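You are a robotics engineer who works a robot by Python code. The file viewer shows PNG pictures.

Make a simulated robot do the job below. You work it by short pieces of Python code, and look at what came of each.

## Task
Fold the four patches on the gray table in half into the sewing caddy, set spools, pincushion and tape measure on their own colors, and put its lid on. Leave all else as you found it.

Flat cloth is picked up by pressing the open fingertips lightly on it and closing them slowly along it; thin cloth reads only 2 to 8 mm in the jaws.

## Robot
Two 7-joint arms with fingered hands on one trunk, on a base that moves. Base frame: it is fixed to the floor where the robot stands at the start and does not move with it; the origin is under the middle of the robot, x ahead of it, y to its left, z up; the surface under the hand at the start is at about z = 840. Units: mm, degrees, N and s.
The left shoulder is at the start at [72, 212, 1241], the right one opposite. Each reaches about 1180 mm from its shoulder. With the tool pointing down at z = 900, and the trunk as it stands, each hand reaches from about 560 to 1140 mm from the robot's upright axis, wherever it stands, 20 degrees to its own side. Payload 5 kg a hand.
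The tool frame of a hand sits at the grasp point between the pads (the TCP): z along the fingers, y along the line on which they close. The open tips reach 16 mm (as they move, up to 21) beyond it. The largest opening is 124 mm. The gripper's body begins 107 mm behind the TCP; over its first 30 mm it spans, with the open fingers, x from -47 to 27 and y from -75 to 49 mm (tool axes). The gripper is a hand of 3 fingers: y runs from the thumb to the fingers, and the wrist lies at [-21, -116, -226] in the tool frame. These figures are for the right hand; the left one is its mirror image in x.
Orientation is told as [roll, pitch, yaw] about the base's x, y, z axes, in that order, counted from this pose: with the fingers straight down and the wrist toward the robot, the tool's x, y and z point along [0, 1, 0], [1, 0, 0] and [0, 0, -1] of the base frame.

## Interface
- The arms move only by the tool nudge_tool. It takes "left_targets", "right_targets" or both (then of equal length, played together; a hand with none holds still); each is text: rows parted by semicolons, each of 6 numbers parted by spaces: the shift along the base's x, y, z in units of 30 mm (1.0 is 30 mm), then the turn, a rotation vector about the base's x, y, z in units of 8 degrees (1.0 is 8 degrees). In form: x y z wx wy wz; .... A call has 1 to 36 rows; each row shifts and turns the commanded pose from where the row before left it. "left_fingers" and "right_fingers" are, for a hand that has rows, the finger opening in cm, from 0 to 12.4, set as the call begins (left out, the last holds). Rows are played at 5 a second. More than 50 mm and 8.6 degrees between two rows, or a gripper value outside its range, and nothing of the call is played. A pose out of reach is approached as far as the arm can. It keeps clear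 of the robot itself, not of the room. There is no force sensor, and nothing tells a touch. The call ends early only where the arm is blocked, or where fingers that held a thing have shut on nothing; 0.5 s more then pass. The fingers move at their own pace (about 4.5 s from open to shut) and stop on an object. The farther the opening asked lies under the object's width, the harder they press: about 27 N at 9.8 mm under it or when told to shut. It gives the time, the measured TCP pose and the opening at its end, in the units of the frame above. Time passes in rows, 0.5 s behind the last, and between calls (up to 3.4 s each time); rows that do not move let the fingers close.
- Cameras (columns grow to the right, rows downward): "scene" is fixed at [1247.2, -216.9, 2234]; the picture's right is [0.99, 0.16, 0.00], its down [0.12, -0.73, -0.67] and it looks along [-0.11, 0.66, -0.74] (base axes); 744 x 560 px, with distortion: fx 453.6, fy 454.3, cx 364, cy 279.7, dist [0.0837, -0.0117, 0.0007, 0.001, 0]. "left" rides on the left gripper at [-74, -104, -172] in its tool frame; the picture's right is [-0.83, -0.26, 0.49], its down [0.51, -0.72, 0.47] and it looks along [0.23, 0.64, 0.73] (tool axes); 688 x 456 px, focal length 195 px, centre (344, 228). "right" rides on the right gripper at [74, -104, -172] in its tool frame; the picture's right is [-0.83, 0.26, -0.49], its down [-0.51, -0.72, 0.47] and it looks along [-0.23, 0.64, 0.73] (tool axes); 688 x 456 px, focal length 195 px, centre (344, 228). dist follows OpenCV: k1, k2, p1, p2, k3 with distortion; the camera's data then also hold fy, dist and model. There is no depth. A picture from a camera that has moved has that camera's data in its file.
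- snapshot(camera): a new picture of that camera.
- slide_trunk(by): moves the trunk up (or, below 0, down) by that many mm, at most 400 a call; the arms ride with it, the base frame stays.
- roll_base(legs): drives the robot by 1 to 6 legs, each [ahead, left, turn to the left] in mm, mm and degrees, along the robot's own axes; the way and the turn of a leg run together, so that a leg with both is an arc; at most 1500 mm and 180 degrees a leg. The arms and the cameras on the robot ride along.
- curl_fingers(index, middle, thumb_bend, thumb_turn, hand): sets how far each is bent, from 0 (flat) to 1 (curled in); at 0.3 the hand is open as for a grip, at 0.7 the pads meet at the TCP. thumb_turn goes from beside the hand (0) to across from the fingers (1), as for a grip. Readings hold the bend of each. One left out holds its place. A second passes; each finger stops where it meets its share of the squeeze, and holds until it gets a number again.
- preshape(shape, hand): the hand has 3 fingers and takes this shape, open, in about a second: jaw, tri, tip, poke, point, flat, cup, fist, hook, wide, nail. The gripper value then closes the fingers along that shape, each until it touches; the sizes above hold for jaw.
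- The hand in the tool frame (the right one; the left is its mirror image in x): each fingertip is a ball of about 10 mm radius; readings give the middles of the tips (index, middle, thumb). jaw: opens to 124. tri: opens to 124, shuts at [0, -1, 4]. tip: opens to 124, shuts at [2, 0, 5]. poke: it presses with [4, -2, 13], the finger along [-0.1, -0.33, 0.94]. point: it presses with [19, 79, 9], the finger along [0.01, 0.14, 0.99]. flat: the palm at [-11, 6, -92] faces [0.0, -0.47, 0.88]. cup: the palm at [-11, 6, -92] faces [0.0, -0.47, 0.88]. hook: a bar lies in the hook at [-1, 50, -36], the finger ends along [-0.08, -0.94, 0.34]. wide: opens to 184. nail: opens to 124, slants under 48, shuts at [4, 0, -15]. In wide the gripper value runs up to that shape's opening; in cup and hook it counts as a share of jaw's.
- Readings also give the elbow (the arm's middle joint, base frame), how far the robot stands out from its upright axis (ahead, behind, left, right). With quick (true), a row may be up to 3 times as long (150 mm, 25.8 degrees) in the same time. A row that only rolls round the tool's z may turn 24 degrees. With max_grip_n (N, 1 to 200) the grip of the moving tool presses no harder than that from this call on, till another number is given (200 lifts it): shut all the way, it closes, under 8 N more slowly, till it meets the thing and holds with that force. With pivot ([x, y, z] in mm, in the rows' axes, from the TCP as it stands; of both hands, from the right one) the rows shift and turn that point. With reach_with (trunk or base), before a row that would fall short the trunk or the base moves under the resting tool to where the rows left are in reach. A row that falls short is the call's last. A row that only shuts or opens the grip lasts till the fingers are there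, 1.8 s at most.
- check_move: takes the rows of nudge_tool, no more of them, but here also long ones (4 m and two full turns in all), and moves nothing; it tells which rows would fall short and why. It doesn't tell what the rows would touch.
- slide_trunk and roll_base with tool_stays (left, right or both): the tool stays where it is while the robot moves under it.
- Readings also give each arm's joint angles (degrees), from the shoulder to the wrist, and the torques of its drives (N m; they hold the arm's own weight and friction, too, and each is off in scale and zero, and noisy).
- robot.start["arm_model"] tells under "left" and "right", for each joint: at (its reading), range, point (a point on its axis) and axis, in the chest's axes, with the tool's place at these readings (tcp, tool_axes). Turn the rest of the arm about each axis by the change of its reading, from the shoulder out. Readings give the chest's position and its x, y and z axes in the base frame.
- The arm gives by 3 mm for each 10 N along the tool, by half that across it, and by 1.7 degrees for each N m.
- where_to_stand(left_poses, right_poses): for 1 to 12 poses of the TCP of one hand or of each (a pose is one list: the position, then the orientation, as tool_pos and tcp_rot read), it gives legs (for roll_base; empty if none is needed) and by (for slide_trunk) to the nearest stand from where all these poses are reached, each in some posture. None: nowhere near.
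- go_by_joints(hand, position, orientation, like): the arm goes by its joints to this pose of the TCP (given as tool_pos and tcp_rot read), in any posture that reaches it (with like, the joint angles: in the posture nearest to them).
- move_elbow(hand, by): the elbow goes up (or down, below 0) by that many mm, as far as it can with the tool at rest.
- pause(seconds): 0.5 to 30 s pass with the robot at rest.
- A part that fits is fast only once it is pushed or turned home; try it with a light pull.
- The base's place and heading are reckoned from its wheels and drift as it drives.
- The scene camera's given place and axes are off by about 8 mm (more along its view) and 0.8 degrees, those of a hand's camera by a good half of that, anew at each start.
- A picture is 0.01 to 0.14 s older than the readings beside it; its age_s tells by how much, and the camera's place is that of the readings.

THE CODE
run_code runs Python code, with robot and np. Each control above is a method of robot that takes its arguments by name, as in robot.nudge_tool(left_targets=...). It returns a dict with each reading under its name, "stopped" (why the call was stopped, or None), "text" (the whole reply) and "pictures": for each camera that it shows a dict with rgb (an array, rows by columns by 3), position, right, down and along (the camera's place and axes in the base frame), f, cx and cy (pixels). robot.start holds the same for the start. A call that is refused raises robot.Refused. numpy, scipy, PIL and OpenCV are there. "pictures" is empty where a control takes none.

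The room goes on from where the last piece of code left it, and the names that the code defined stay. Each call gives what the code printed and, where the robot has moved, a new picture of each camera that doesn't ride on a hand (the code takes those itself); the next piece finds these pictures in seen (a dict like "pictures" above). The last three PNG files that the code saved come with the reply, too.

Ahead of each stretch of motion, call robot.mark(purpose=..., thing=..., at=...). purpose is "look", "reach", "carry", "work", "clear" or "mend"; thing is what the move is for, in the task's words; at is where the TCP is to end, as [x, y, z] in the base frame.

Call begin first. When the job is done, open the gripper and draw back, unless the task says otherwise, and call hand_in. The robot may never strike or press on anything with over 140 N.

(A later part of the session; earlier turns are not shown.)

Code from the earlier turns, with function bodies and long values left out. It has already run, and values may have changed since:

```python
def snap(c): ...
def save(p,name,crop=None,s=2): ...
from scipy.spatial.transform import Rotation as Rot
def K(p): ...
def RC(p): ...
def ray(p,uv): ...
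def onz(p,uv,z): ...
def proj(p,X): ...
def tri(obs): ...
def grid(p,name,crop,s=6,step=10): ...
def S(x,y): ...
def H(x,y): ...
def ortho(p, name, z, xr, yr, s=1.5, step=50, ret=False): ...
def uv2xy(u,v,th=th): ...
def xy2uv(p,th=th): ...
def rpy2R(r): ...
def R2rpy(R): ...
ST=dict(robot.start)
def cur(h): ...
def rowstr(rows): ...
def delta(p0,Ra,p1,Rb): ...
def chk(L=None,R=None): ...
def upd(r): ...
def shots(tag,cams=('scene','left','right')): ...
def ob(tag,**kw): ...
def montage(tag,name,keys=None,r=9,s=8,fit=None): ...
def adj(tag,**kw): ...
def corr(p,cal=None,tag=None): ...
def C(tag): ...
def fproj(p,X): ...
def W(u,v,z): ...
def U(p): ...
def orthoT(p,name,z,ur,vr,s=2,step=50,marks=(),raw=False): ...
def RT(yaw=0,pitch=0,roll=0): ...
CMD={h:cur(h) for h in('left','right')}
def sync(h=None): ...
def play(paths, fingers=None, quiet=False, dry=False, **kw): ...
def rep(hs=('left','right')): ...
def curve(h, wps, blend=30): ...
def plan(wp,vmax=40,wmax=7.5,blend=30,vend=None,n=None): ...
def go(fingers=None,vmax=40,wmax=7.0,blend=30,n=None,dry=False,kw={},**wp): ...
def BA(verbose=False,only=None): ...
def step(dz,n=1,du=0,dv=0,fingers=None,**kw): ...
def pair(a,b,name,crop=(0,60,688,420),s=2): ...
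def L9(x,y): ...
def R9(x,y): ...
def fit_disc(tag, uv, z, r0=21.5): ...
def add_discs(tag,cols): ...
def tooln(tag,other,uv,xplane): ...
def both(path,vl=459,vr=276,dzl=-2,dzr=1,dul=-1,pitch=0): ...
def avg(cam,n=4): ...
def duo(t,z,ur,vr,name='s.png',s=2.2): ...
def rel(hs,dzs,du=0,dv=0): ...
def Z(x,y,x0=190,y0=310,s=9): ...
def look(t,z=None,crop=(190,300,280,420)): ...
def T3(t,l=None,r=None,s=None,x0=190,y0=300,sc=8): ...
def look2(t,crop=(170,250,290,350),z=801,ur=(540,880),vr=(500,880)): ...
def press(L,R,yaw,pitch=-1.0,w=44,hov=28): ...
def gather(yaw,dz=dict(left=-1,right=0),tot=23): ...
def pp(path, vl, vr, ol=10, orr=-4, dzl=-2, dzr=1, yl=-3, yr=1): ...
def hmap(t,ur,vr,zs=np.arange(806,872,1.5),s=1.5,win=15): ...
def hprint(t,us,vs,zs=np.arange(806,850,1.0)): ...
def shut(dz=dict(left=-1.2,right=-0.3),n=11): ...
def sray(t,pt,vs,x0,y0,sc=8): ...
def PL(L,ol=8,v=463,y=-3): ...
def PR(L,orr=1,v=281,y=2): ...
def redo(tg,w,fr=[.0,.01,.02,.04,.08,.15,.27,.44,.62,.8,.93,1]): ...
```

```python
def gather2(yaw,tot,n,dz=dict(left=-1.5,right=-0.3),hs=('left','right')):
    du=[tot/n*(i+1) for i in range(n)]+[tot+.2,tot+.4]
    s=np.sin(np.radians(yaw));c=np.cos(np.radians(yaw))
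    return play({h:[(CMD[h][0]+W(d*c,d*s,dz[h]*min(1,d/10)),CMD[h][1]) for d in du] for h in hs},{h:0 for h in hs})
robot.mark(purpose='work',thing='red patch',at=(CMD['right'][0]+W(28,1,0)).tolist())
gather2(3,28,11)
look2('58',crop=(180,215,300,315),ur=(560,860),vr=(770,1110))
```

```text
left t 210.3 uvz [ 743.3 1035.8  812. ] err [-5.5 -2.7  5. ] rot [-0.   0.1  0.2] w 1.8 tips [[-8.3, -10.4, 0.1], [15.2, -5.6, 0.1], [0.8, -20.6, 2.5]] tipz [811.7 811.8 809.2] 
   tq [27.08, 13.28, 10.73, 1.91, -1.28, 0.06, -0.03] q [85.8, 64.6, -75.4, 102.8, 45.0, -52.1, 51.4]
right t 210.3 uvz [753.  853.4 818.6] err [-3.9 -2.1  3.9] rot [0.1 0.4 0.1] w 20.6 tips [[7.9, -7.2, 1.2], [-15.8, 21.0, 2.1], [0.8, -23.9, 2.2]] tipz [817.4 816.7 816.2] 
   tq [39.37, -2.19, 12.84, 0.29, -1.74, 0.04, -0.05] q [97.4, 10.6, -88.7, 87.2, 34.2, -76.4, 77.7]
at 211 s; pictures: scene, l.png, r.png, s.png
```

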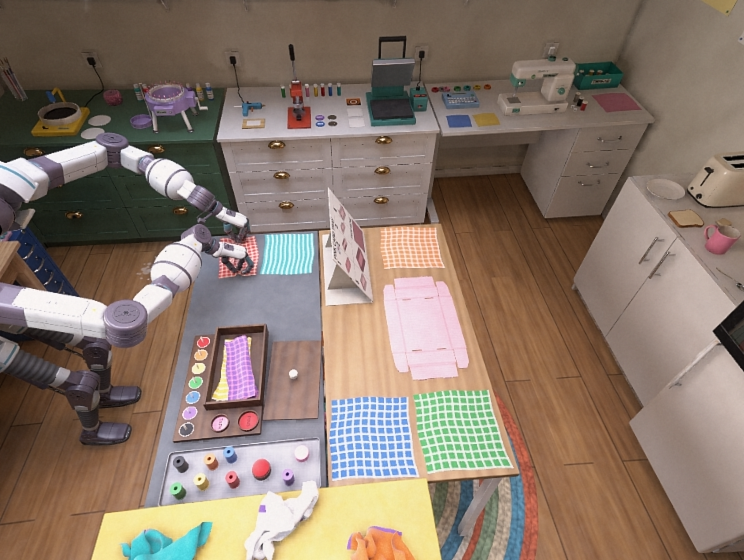

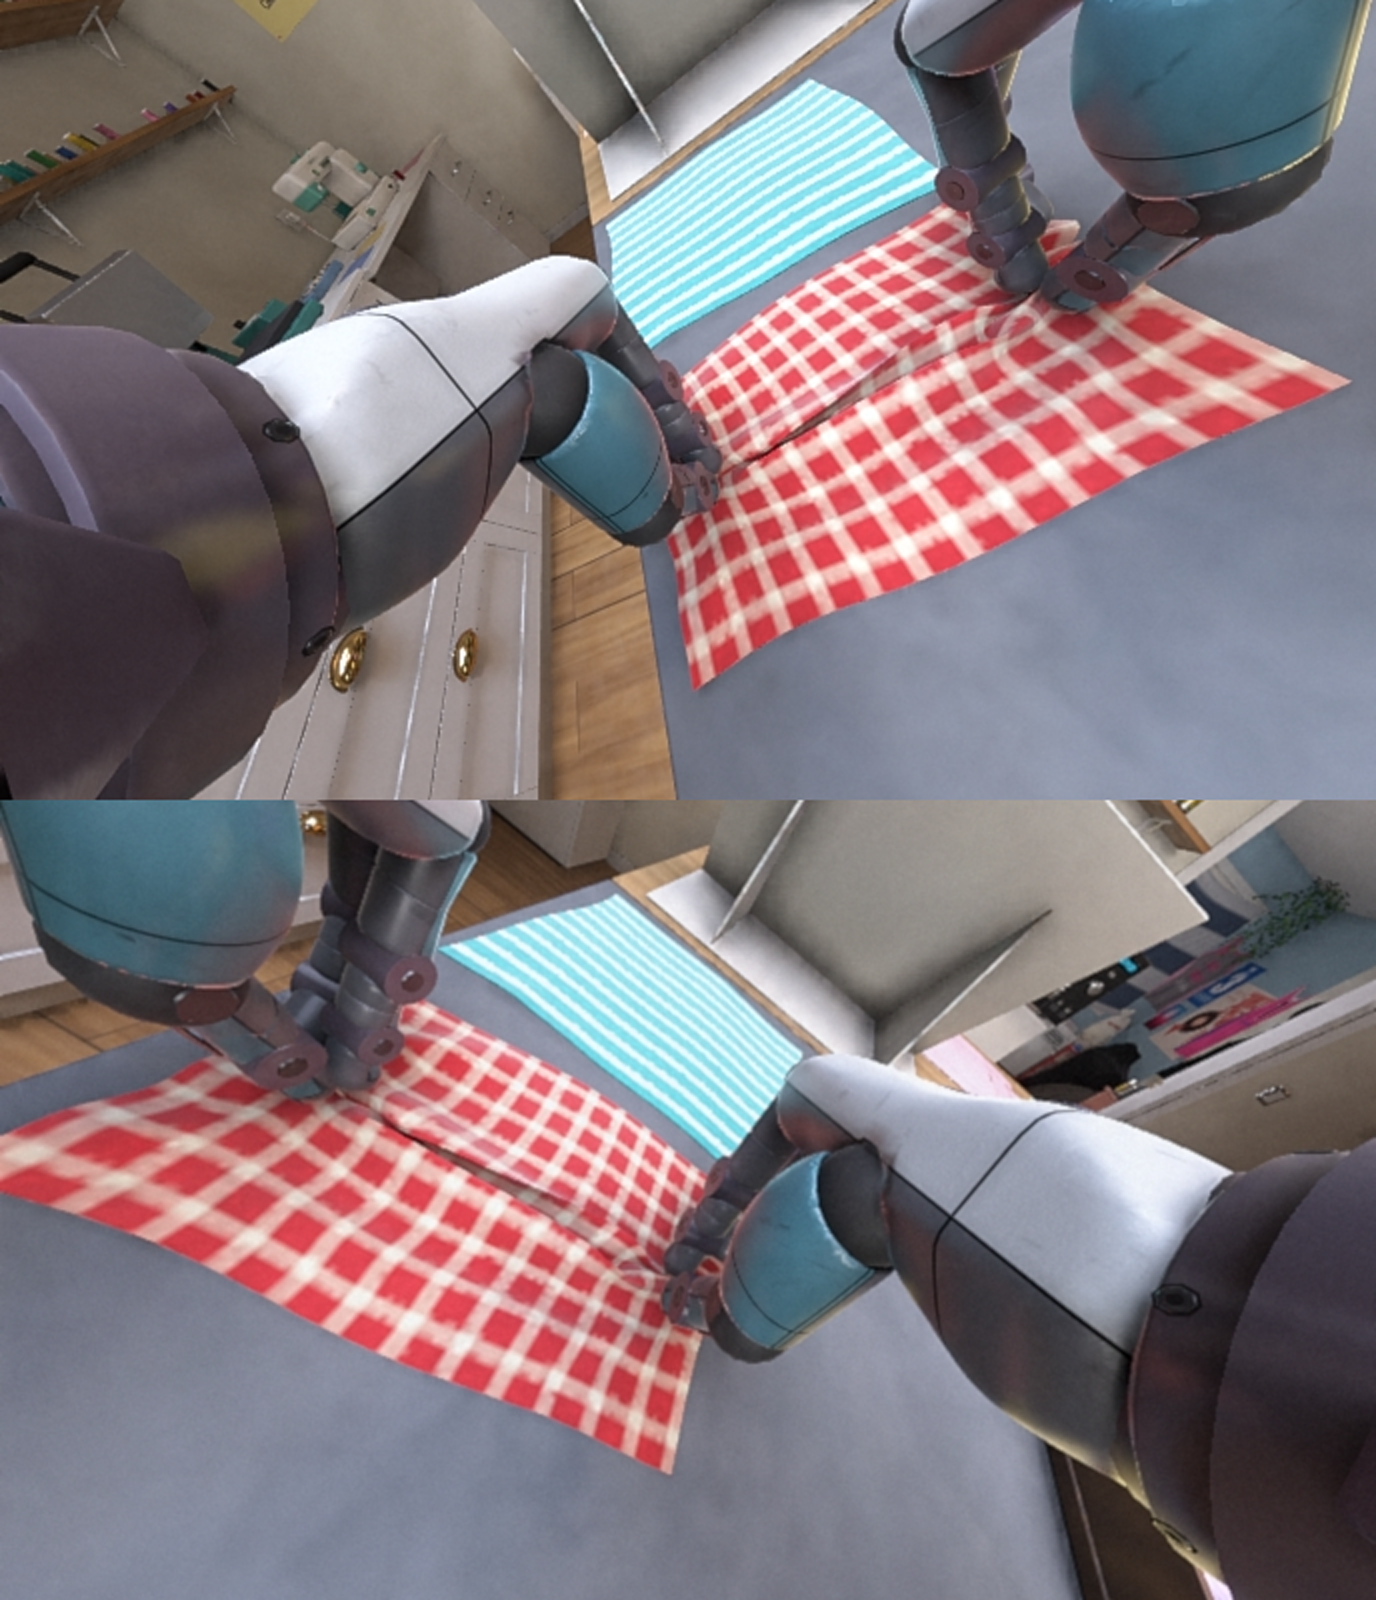

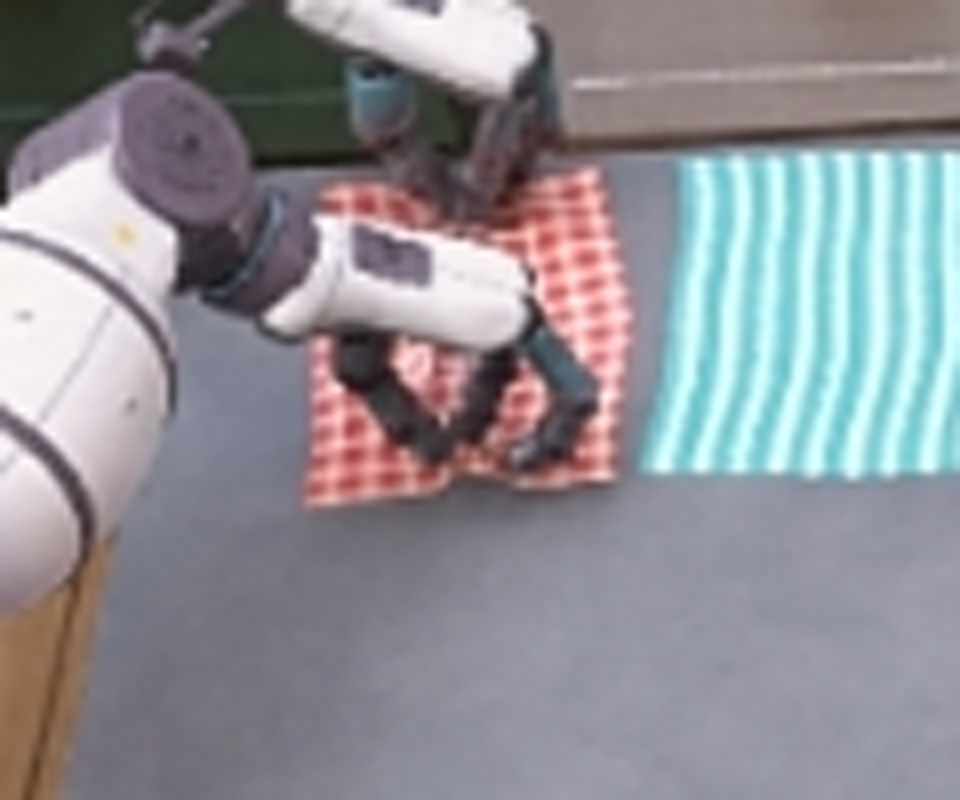

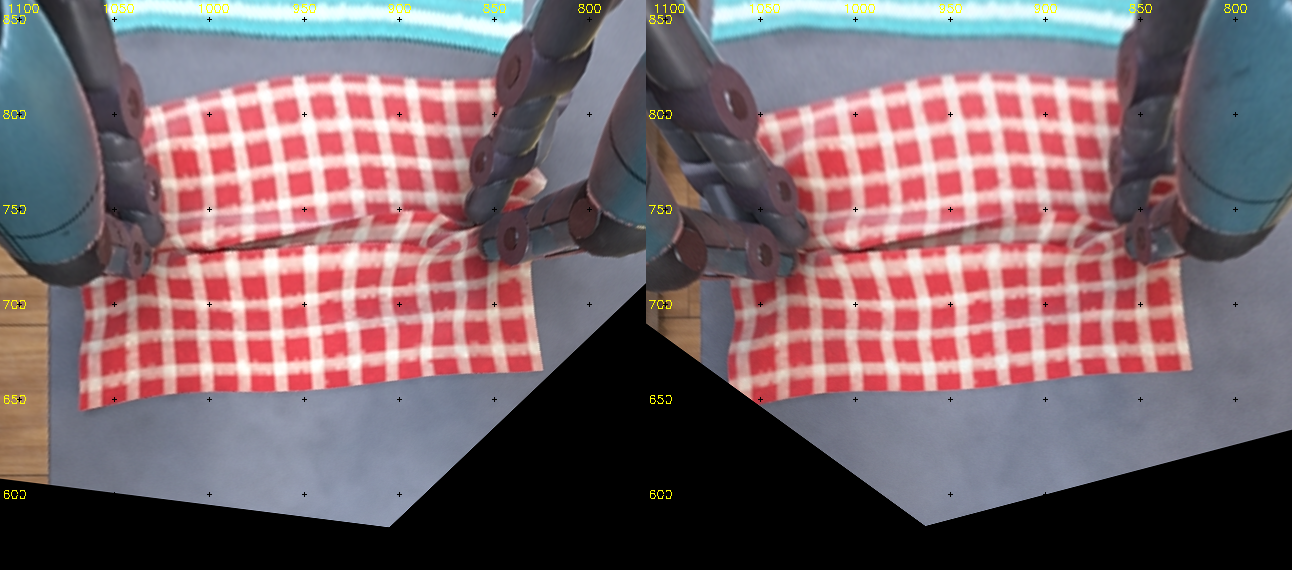

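```python
print({k:v for k,v in ST.items() if 'bend' in k or 'finger' in k})
robot.mark(purpose='carry',thing='red patch',at=W(752,854,850).tolist())
play(rel(['left','right'],[6,13,22,33],du=-4))
print({k:v for k,v in ST.items() if 'bend' in k or 'finger' in k})
look2('59',crop=(180,215,300,315),ur=(560,860),vr=(770,1110))
```

```text
{'left_bend': [0.74, 0.74, 0.6, 1.0], 'left_fingertips': [[-8.3, -10.4, 0.1], [15.2, -5.6, 0.1], [0.8, -20.6, 2.5]], 'right_bend': [0.73, 0.65, 0.59, 1.0], 'right_fingertips': [[7.9, -7.2, 1.2], [-15.8, 21.0, 2.1], [0.8, -23.9, 2.2]]}
STOPPED stopped in row 4 (right hand): the held thing left the tool; the commanded pose is now the measured one
clock: 212.2
left_tool_pos: [473.0, 1184.8, 839.3]
left_tcp_rot: [0.0, -1.3, 15.0]
left_width: 0.0
left_shape: jaw
left_bend: [0.73, 0.74, 0.62, 1.0]
left_fingertips: [[-8.3, -8.8, 1.0], [13.8, -5.0, 1.6], [1.2, -18.8, 2.1]]
left_joint angles: [88.0, 66.0, -75.4, 104.9, 46.4, -53.7, 51.2]
left_joint torques: [31.83, 11.39, 13.44, 5.28, -0.33, 0.38, 0.12]
left_elbow: [-59.0, 1321.9, 1138.0]
right_tool_pos: [525.7, 1008.5, 845.7]
right_tcp_rot: [0.0, -1.0, 18.9]
right_width: 0.0
right_shape: jaw
right_bend: [0.7, 0.7, 0.7, 1.0]
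right_fingertips: [[8.1, 6.1, 6.2], [-15.6, 9.7, 4.7], [-0.5, -9.3, 3.9]]
right_joint angles: [98.9, 11.1, -87.9, 89.4, 35.2, -78.6, 77.9]
right_joint torques: [44.01, -5.78, 16.6, 3.27, -1.1, 0.27, -0.01]
right_elbow: [403.1, 507.0, 1093.1]
left joints allow a turn about the tool's z of: [200.0, -130.0]
right joints allow a turn about the tool's z of: [120.0, -170.0]
trunk travel left (down, up): [-434.0, 129.0]
robot x, y, heading: [-167.1, 641.6, 14.2]
stands out: [830.0, 260.0, 720.0, 340.0]
chest position: [-118.5, 653.2, 1249.1]
chest axes: [[0.8635, 0.2163, -0.4557], [-0.243, 0.97, 0.0], [0.442, 0.1107, 0.8902]]
stopped in row 4 (right hand): the held thing left the tool; the commanded pose is now the measured one
{'left_bend': [0.73, 0.74, 0.62, 1.0], 'left_fingertips': [[-8.3, -8.8, 1.0], [13.8, -5.0, 1.6], [1.2, -18.8, 2.1]], 'right_bend': [0.7, 0.7, 0.7, 1.0], 'right_fingertips': [[8.1, 6.1, 6.2], [-15.6, 9.7, 4.7], [-0.5, -9.3, 3.9]]}
at 212 s; pictures: scene, l.png, r.png, s.png
```

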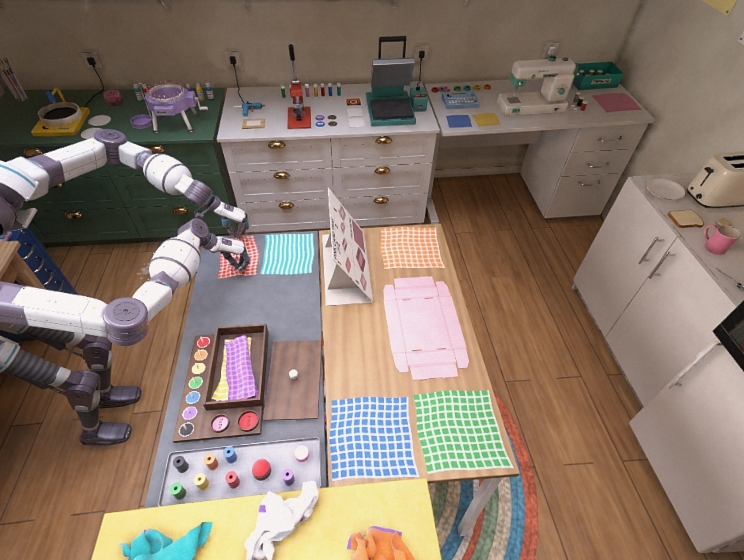

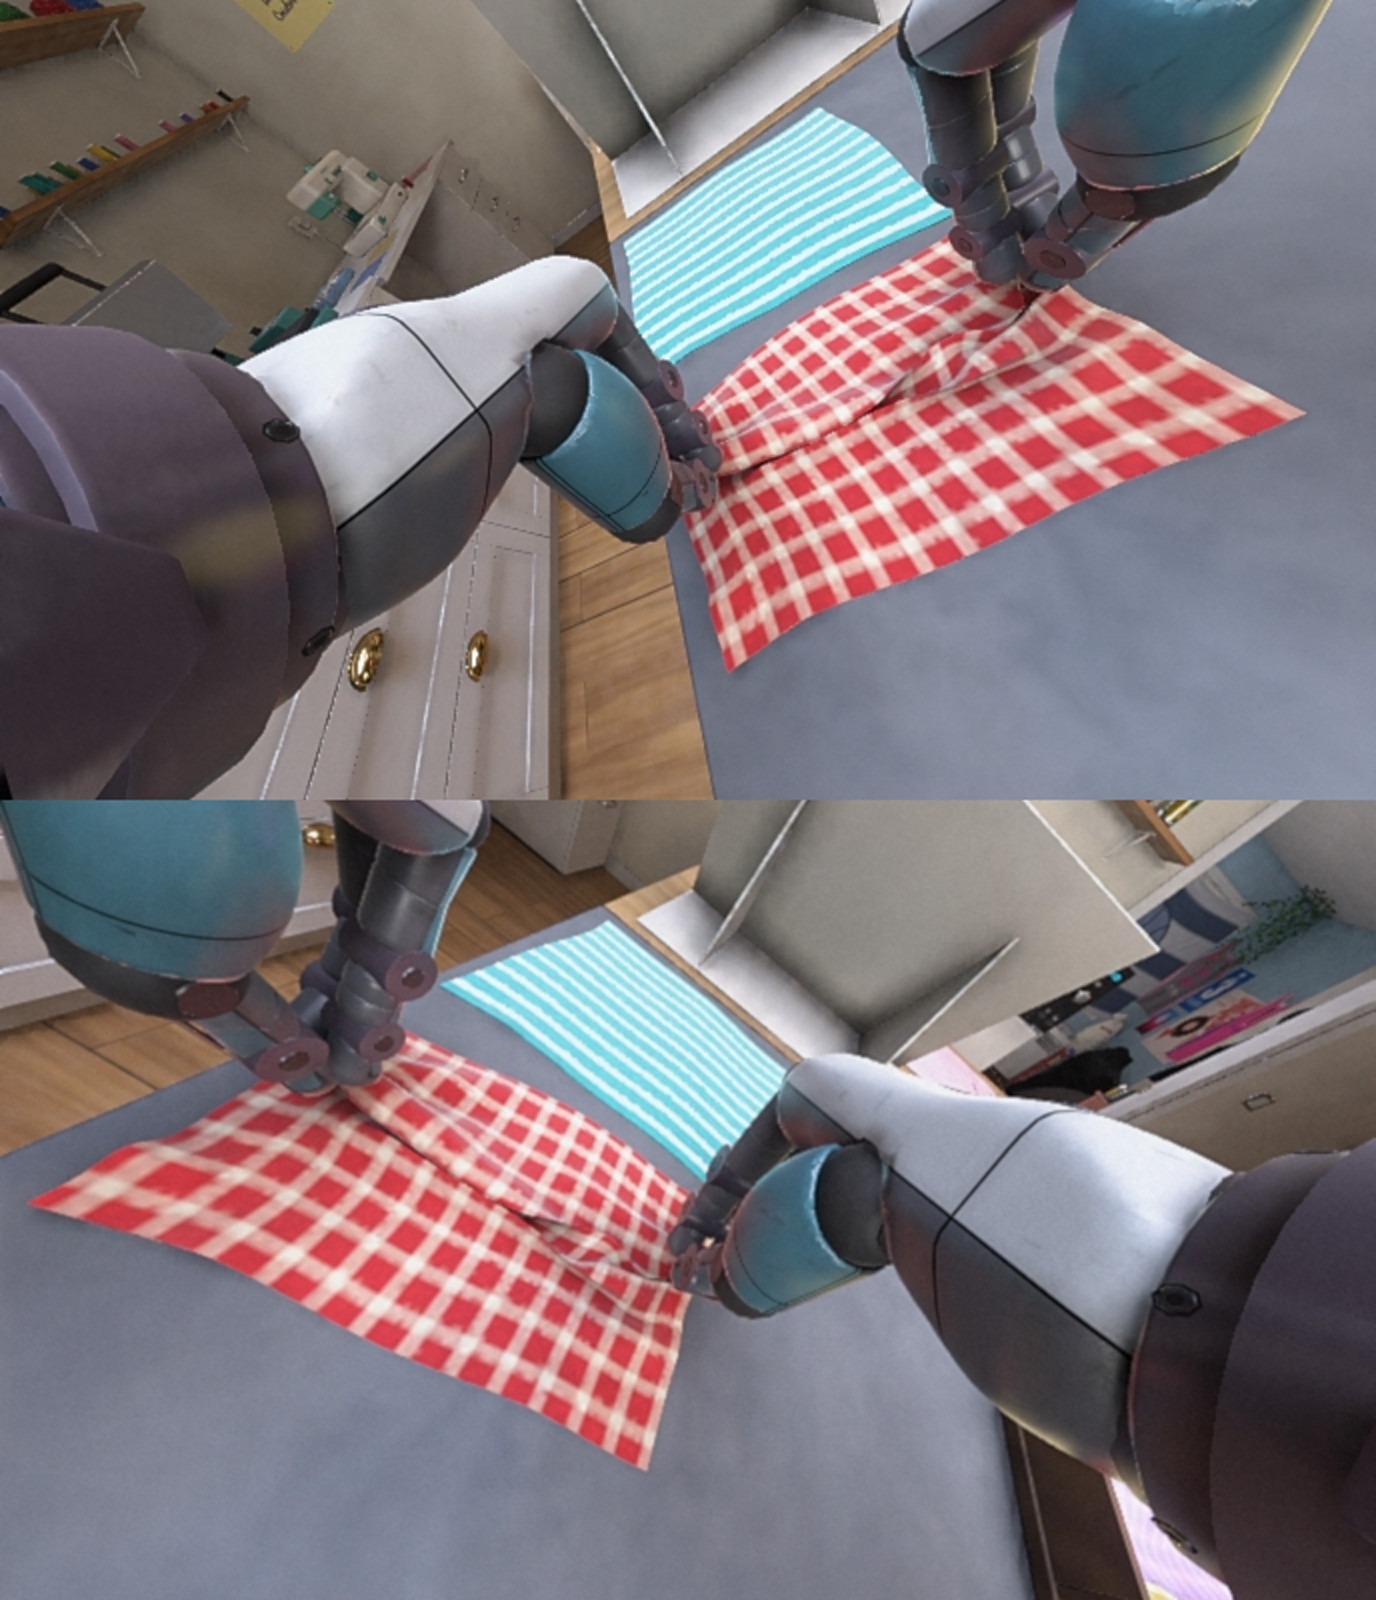

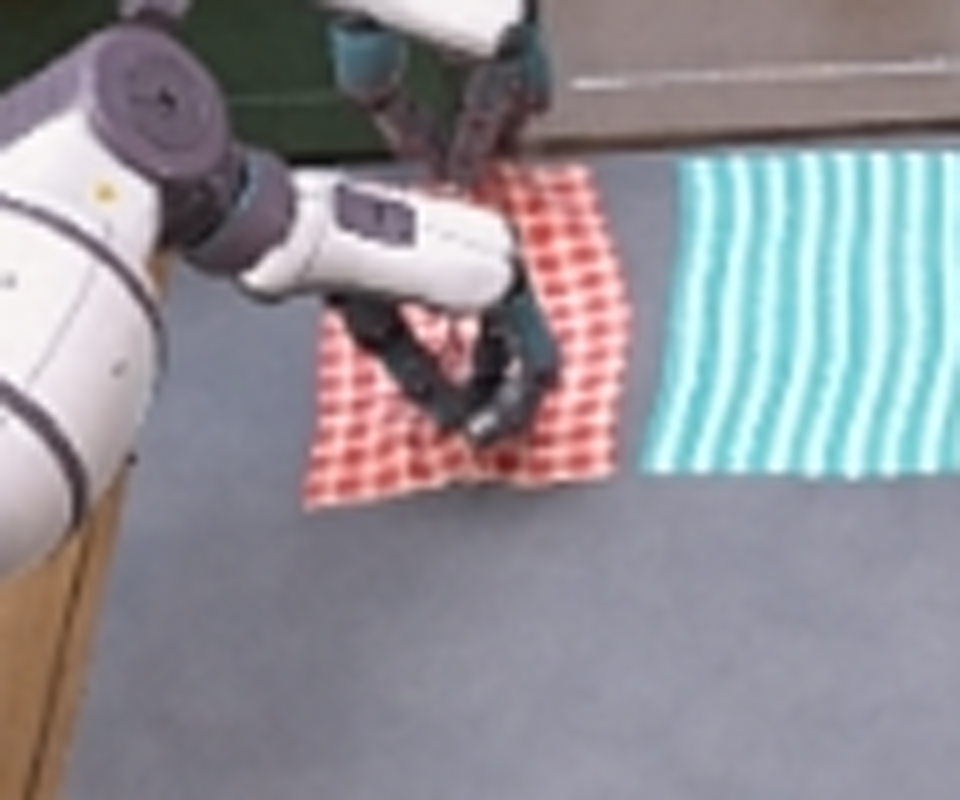

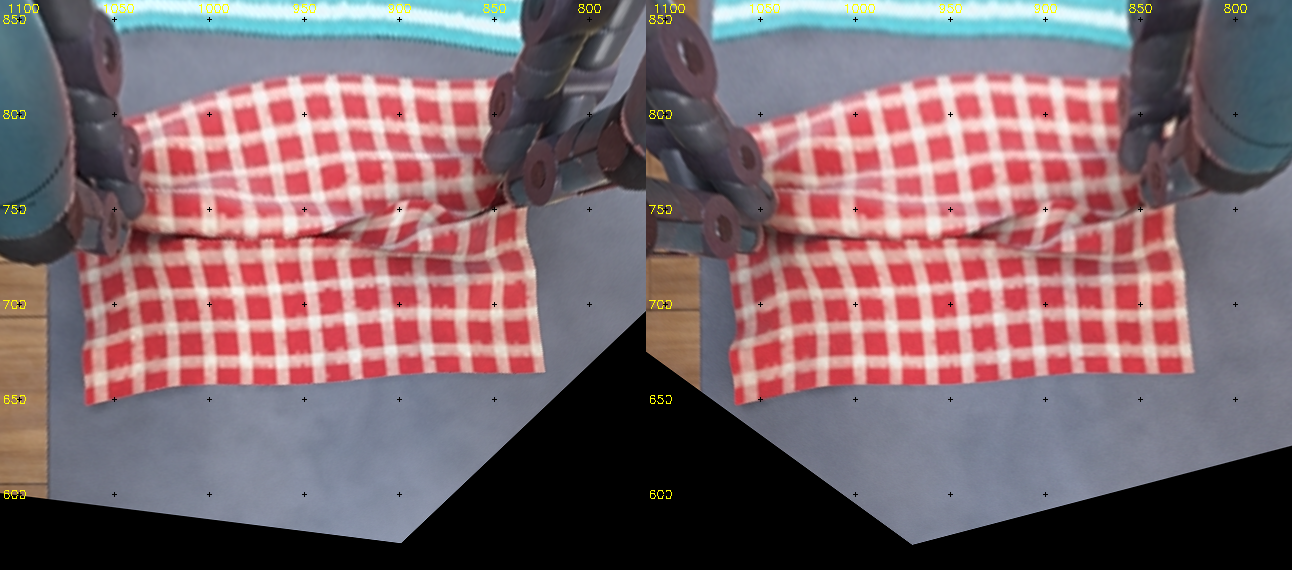

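```python
CMD['left']=(CMD['left'][0]+W(1.5,1,0.5),RT(1,-1))  if False else CMD['left']
robot.mark(purpose='mend',thing='red patch',at=W(742,858,817).tolist())
redo(dict(right=((742.5,858,817),RT(5,-1))),46,fr=[0,.01,.03,.08,.17,.33,.53,.74,.91,1])
look2('60',crop=(180,215,300,315),ur=(560,860),vr=(770,1110))
```

```text
right t 214.8 uvz [742.7 858.2 820.1] err [0.2 0.2 3.1] rot [-0.   0.3  0. ] w 46.2 tips [[9.1, 31.9, 4.9], [-15.5, 31.9, 3.7], [0.6, -34.3, 2.4]] tipz [815.6 816.8 817.3] 
   tq [39.4, -4.15, 13.83, 3.49, -0.79, 0.08, -0.14] q [96.8, 10.5, -88.5, 88.8, 33.2, -78.0, 78.6]
at 215 s; pictures: scene, l.png, r.png, s.png
```

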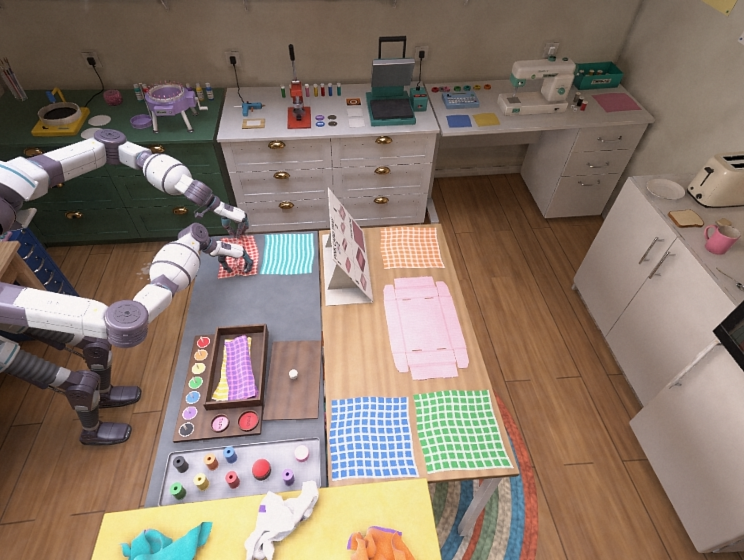

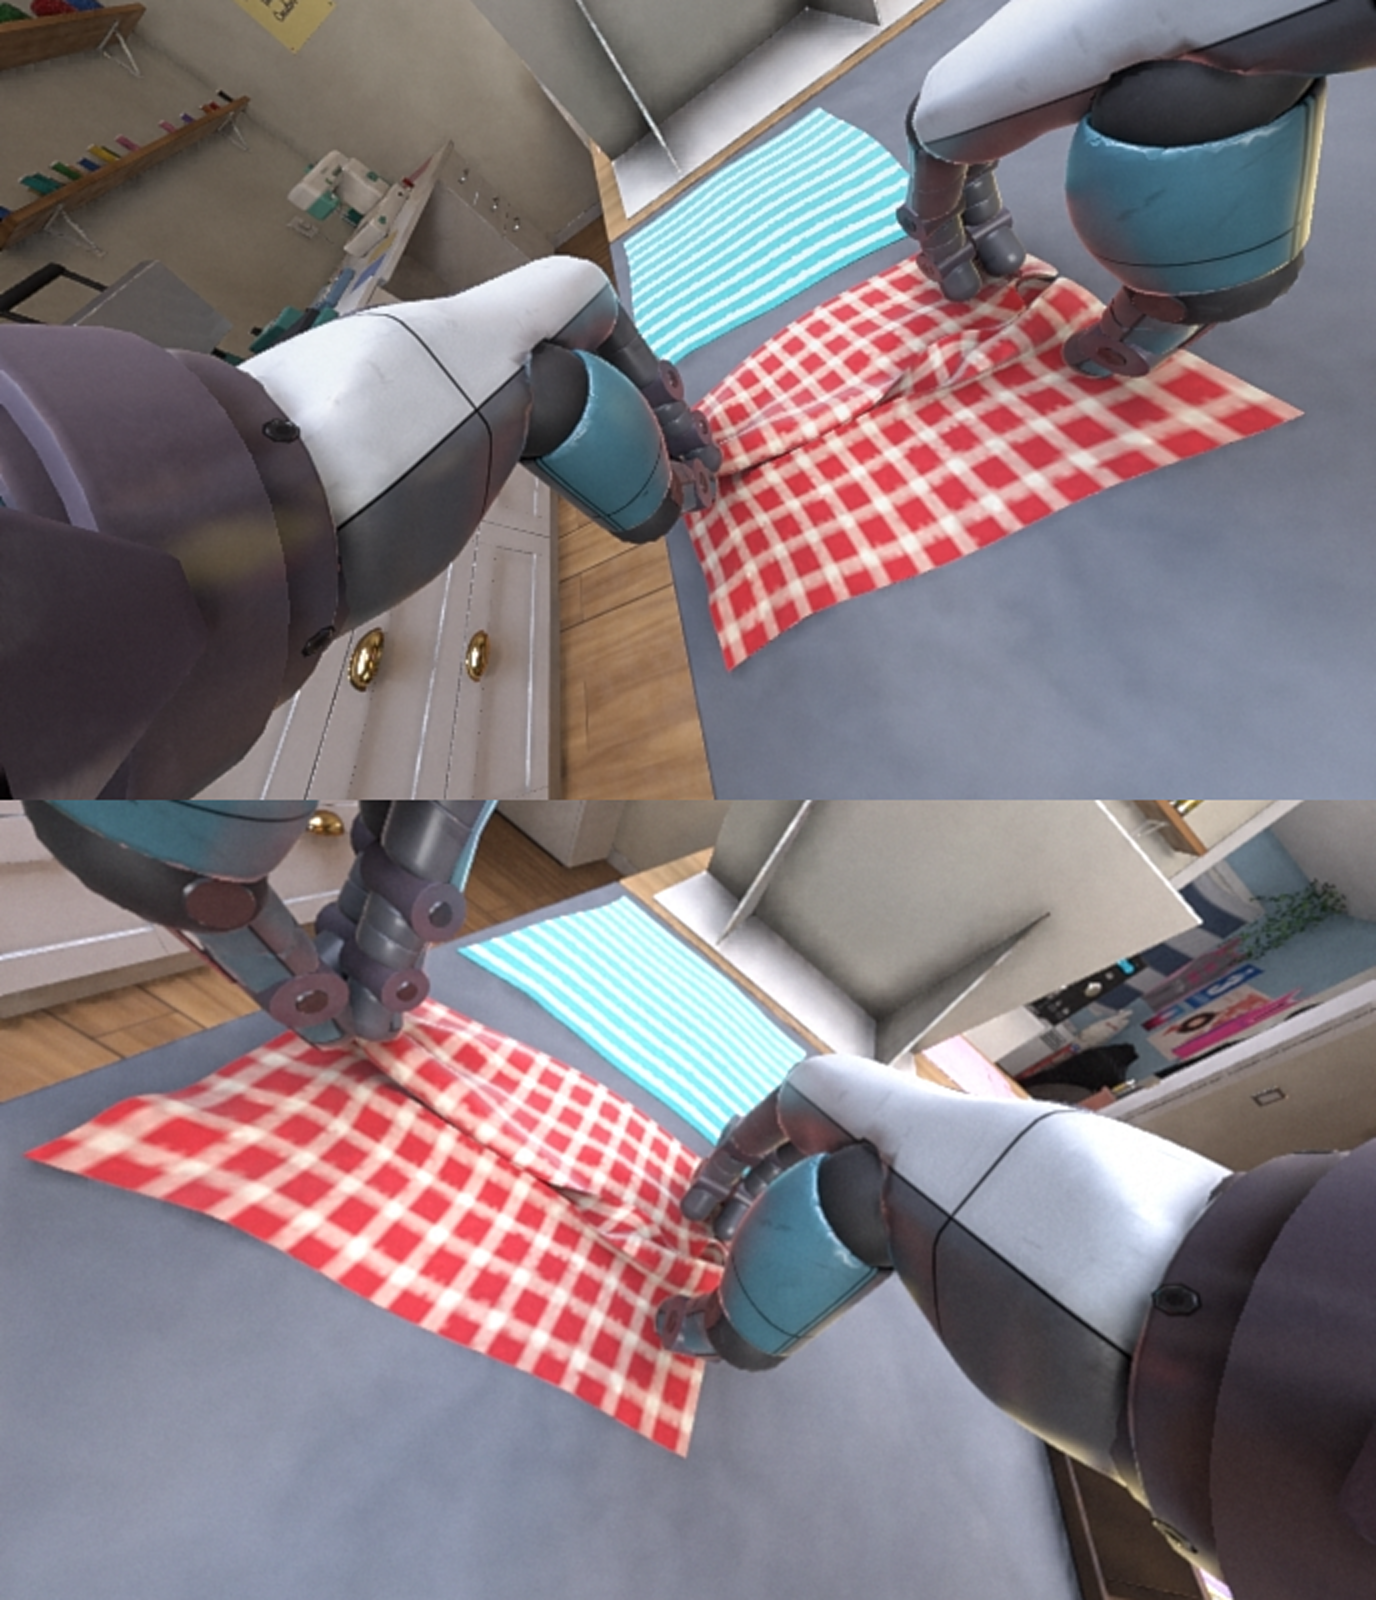

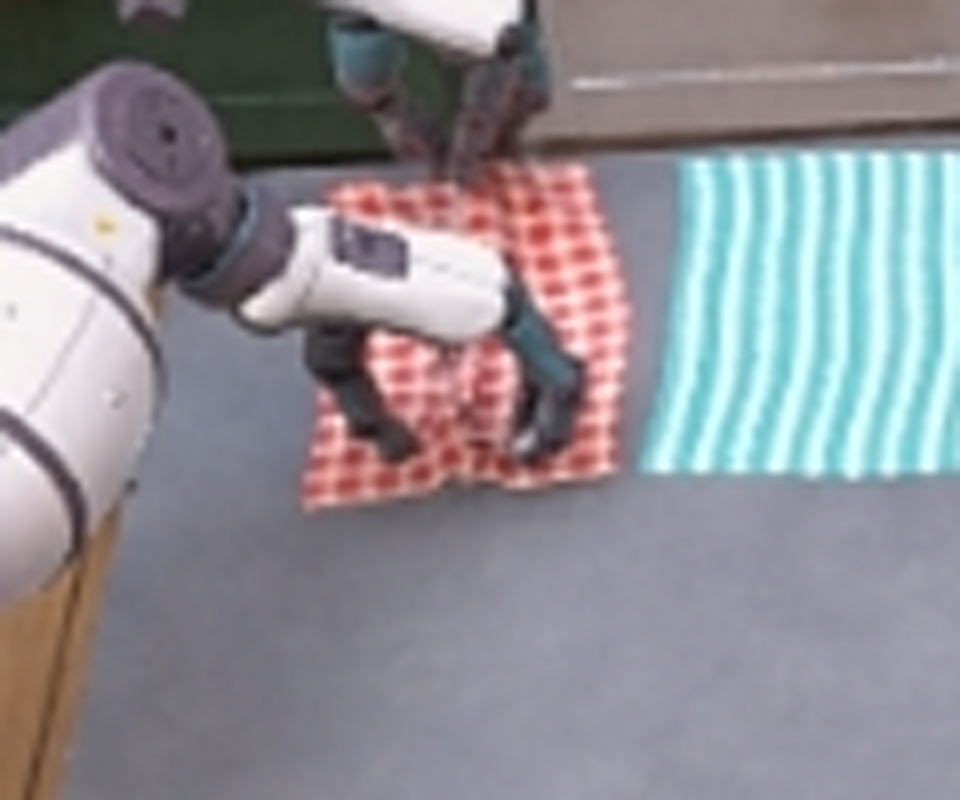

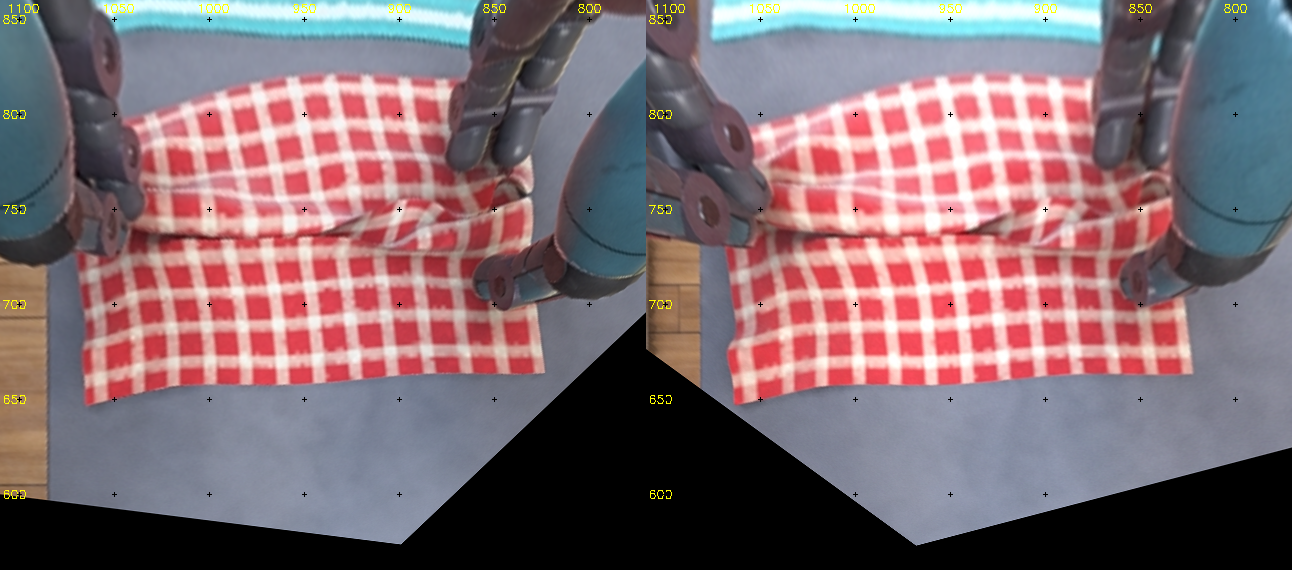

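```python
robot.mark(purpose='mend',thing='red patch',at=W(743,858,822).tolist())
p0=U(CMD['right'][0])
zz=[821,823,823.3,823.2,823,822.6,822.2,821.8,821.5,821.3,821.2]
play({'right':[(W(p0[0]+0.05*i,p0[1],z),CMD['right'][1]) for i,z in enumerate(zz)]},dict(right=0))
print({k:v for k,v in ST.items() if 'bend' in k})
look2('61',crop=(180,215,300,315),ur=(560,860),vr=(770,1110))
```

```text
right t 217.5 uvz [742.9 857.5 823. ] err [-0.1 -0.5  1.8] rot [0.1 0.  0. ] w 0.0 tips [[8.6, 2.4, 4.4], [-15.5, 6.1, 5.6], [-1.6, -15.2, 3.9]] tipz [818.7 817.5 818.8] 
   tq [40.33, -6.01, 14.67, 3.66, -0.62, 0.32, -0.06] q [97.2, 10.7, -88.9, 89.1, 33.3, -77.9, 79.0]
{'left_bend': [0.73, 0.74, 0.62, 1.0], 'right_bend': [0.7, 0.71, 0.68, 1.0]}
at 218 s; pictures: scene, l.png, r.png, s.png
```

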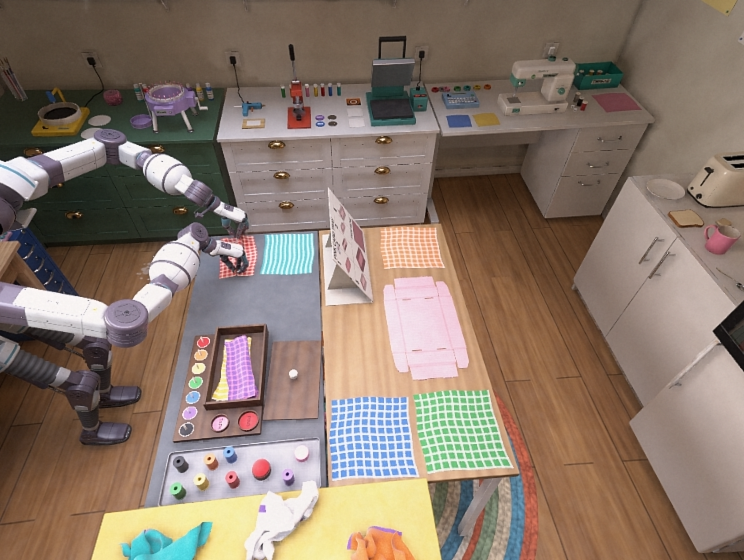

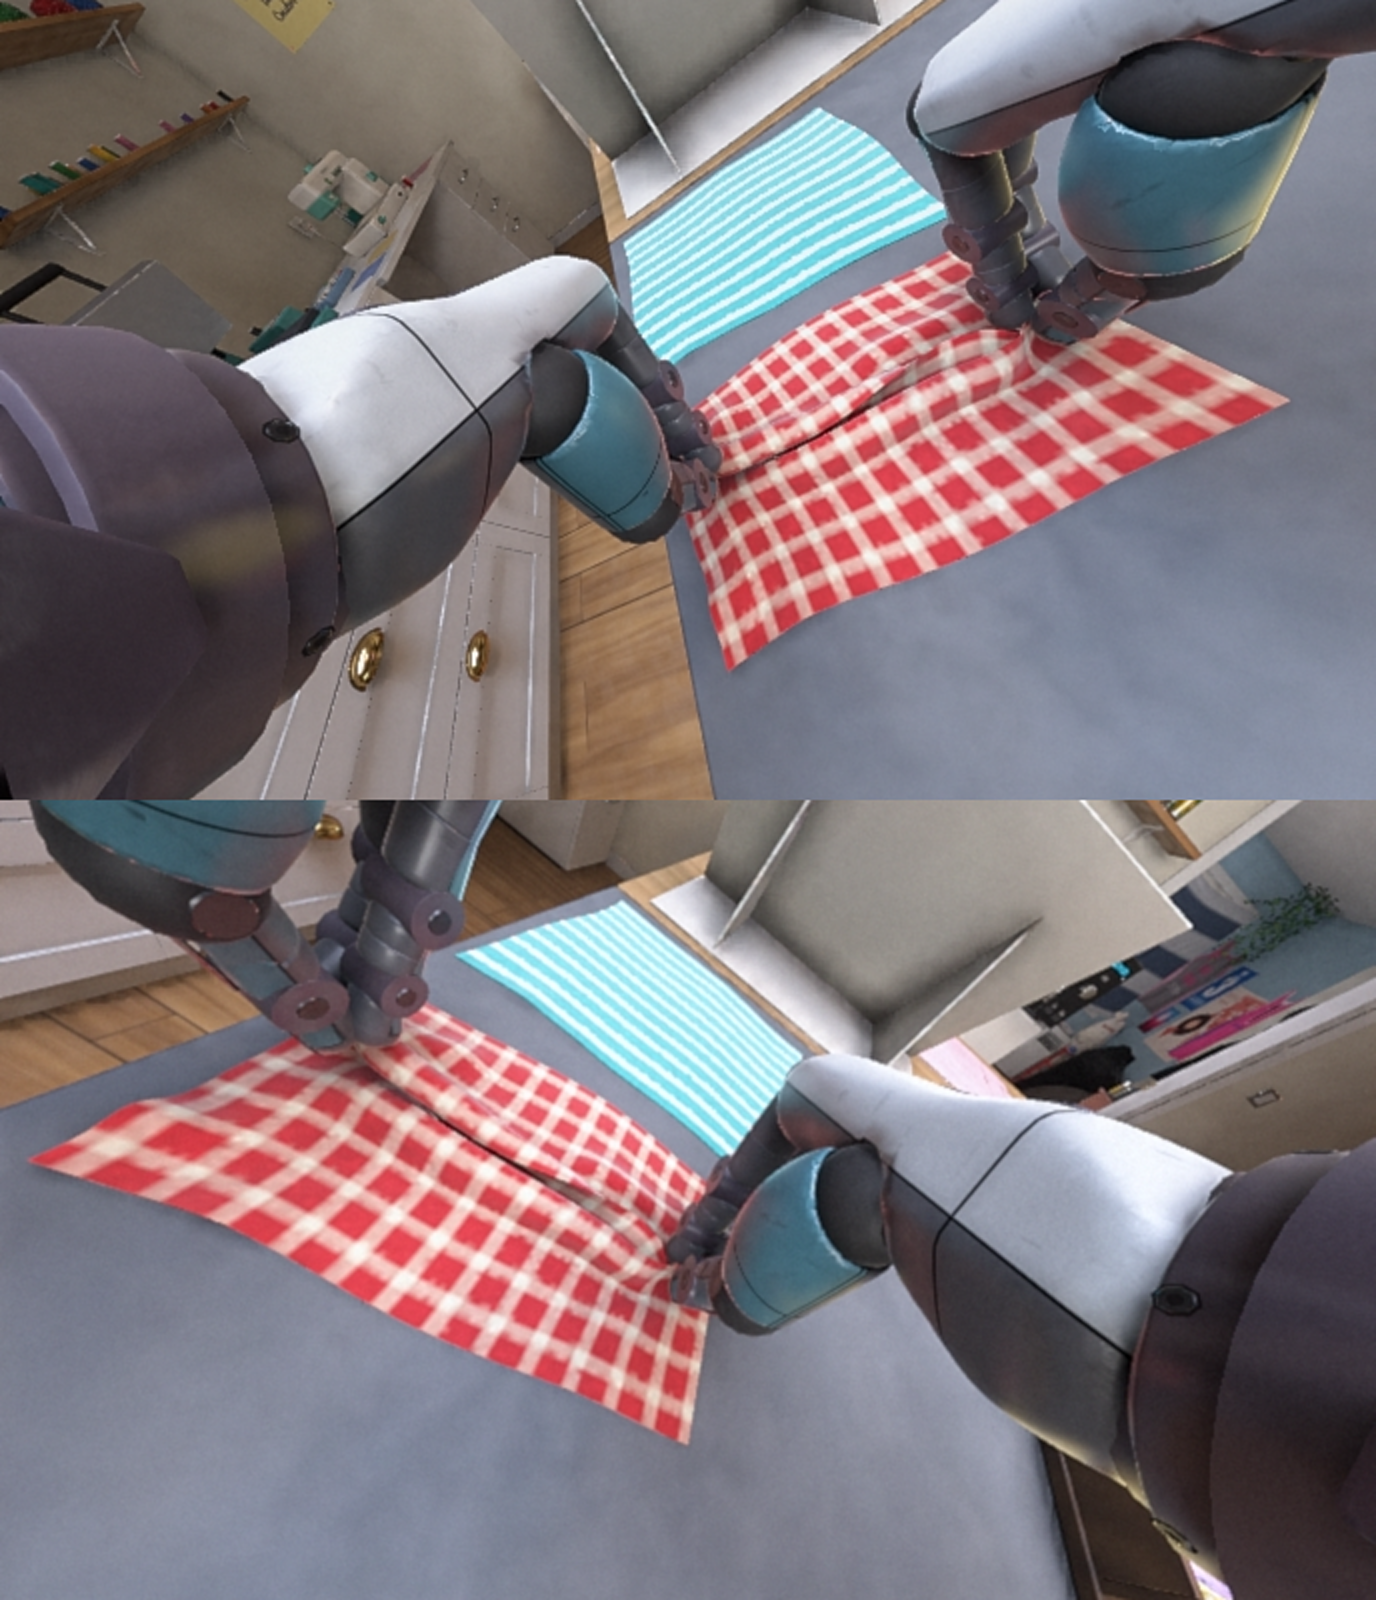

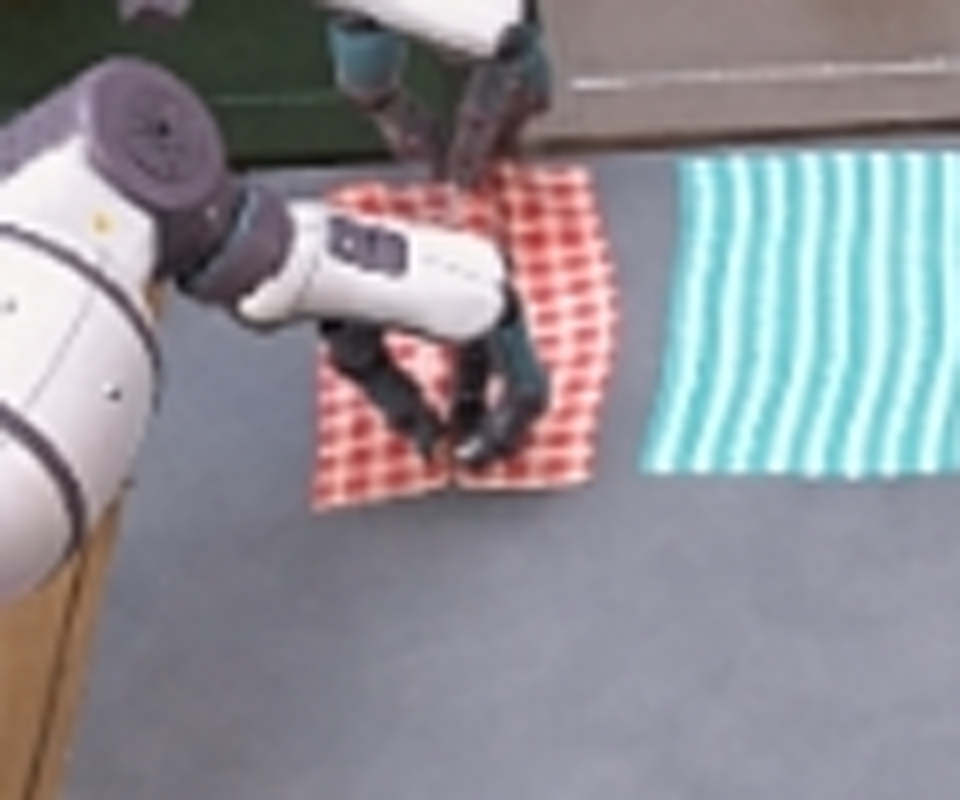

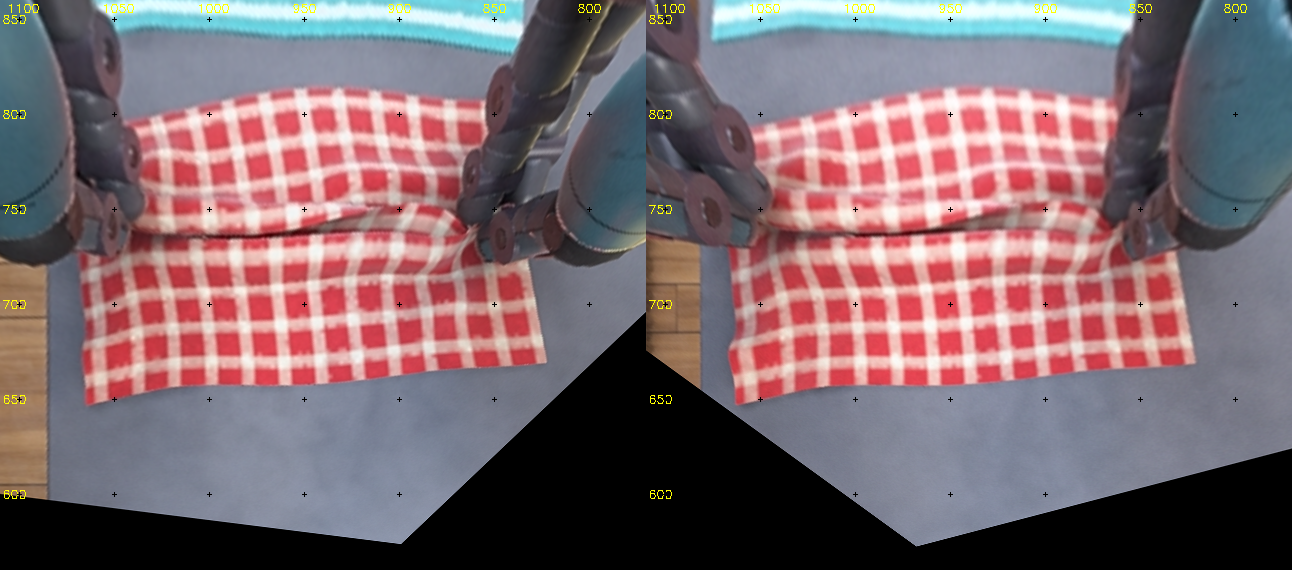

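```python
robot.mark(purpose='carry',thing='red patch',at=W(742,850,950).tolist())
go(left=[(W(746,1039,852),RT(0,-1)),(W(749,1033,947),RT(-2,0))],right=[(W(743,857,854),RT(4,-1)),(W(742,850,950),RT(2,0))],vmax=16,blend=10)
look2('62',crop=(180,215,300,315),ur=(620,900),vr=(750,1130))
```

```text
left t 220.1 uvz [ 749.5 1033.   947.2] err [0.5 0.  0.2] rot [ 0.2  0.  -0.1] w 0.0 tips [[-8.3, -8.8, 1.0], [13.8, -5.0, 1.6], [1.2, -18.8, 2.1]] tipz [946.2 945.6 945.1] 
   tq [32.37, 8.62, 13.84, 4.1, -0.28, 0.41, 0.17] q [95.4, 66.7, -71.1, 106.5, 57.9, -62.0, 41.5]
right t 220.1 uvz [741.8 850.1 950. ] err [-0.2  0.1  0. ] rot [ 0.1 -0.1 -0.1] w 0.0 tips [[9.2, 1.4, 5.2], [-15.6, 3.1, 2.9], [-1.0, -13.9, 4.2]] tipz [944.8 947.1 945.8] 
   tq [44.67, -3.71, 17.26, 1.62, -1.26, 0.38, -0.03] q [104.7, 11.3, -82.8, 93.7, 41.7, -88.0, 78.4]
at 220 s; pictures: scene, l.png, r.png, s.png
```

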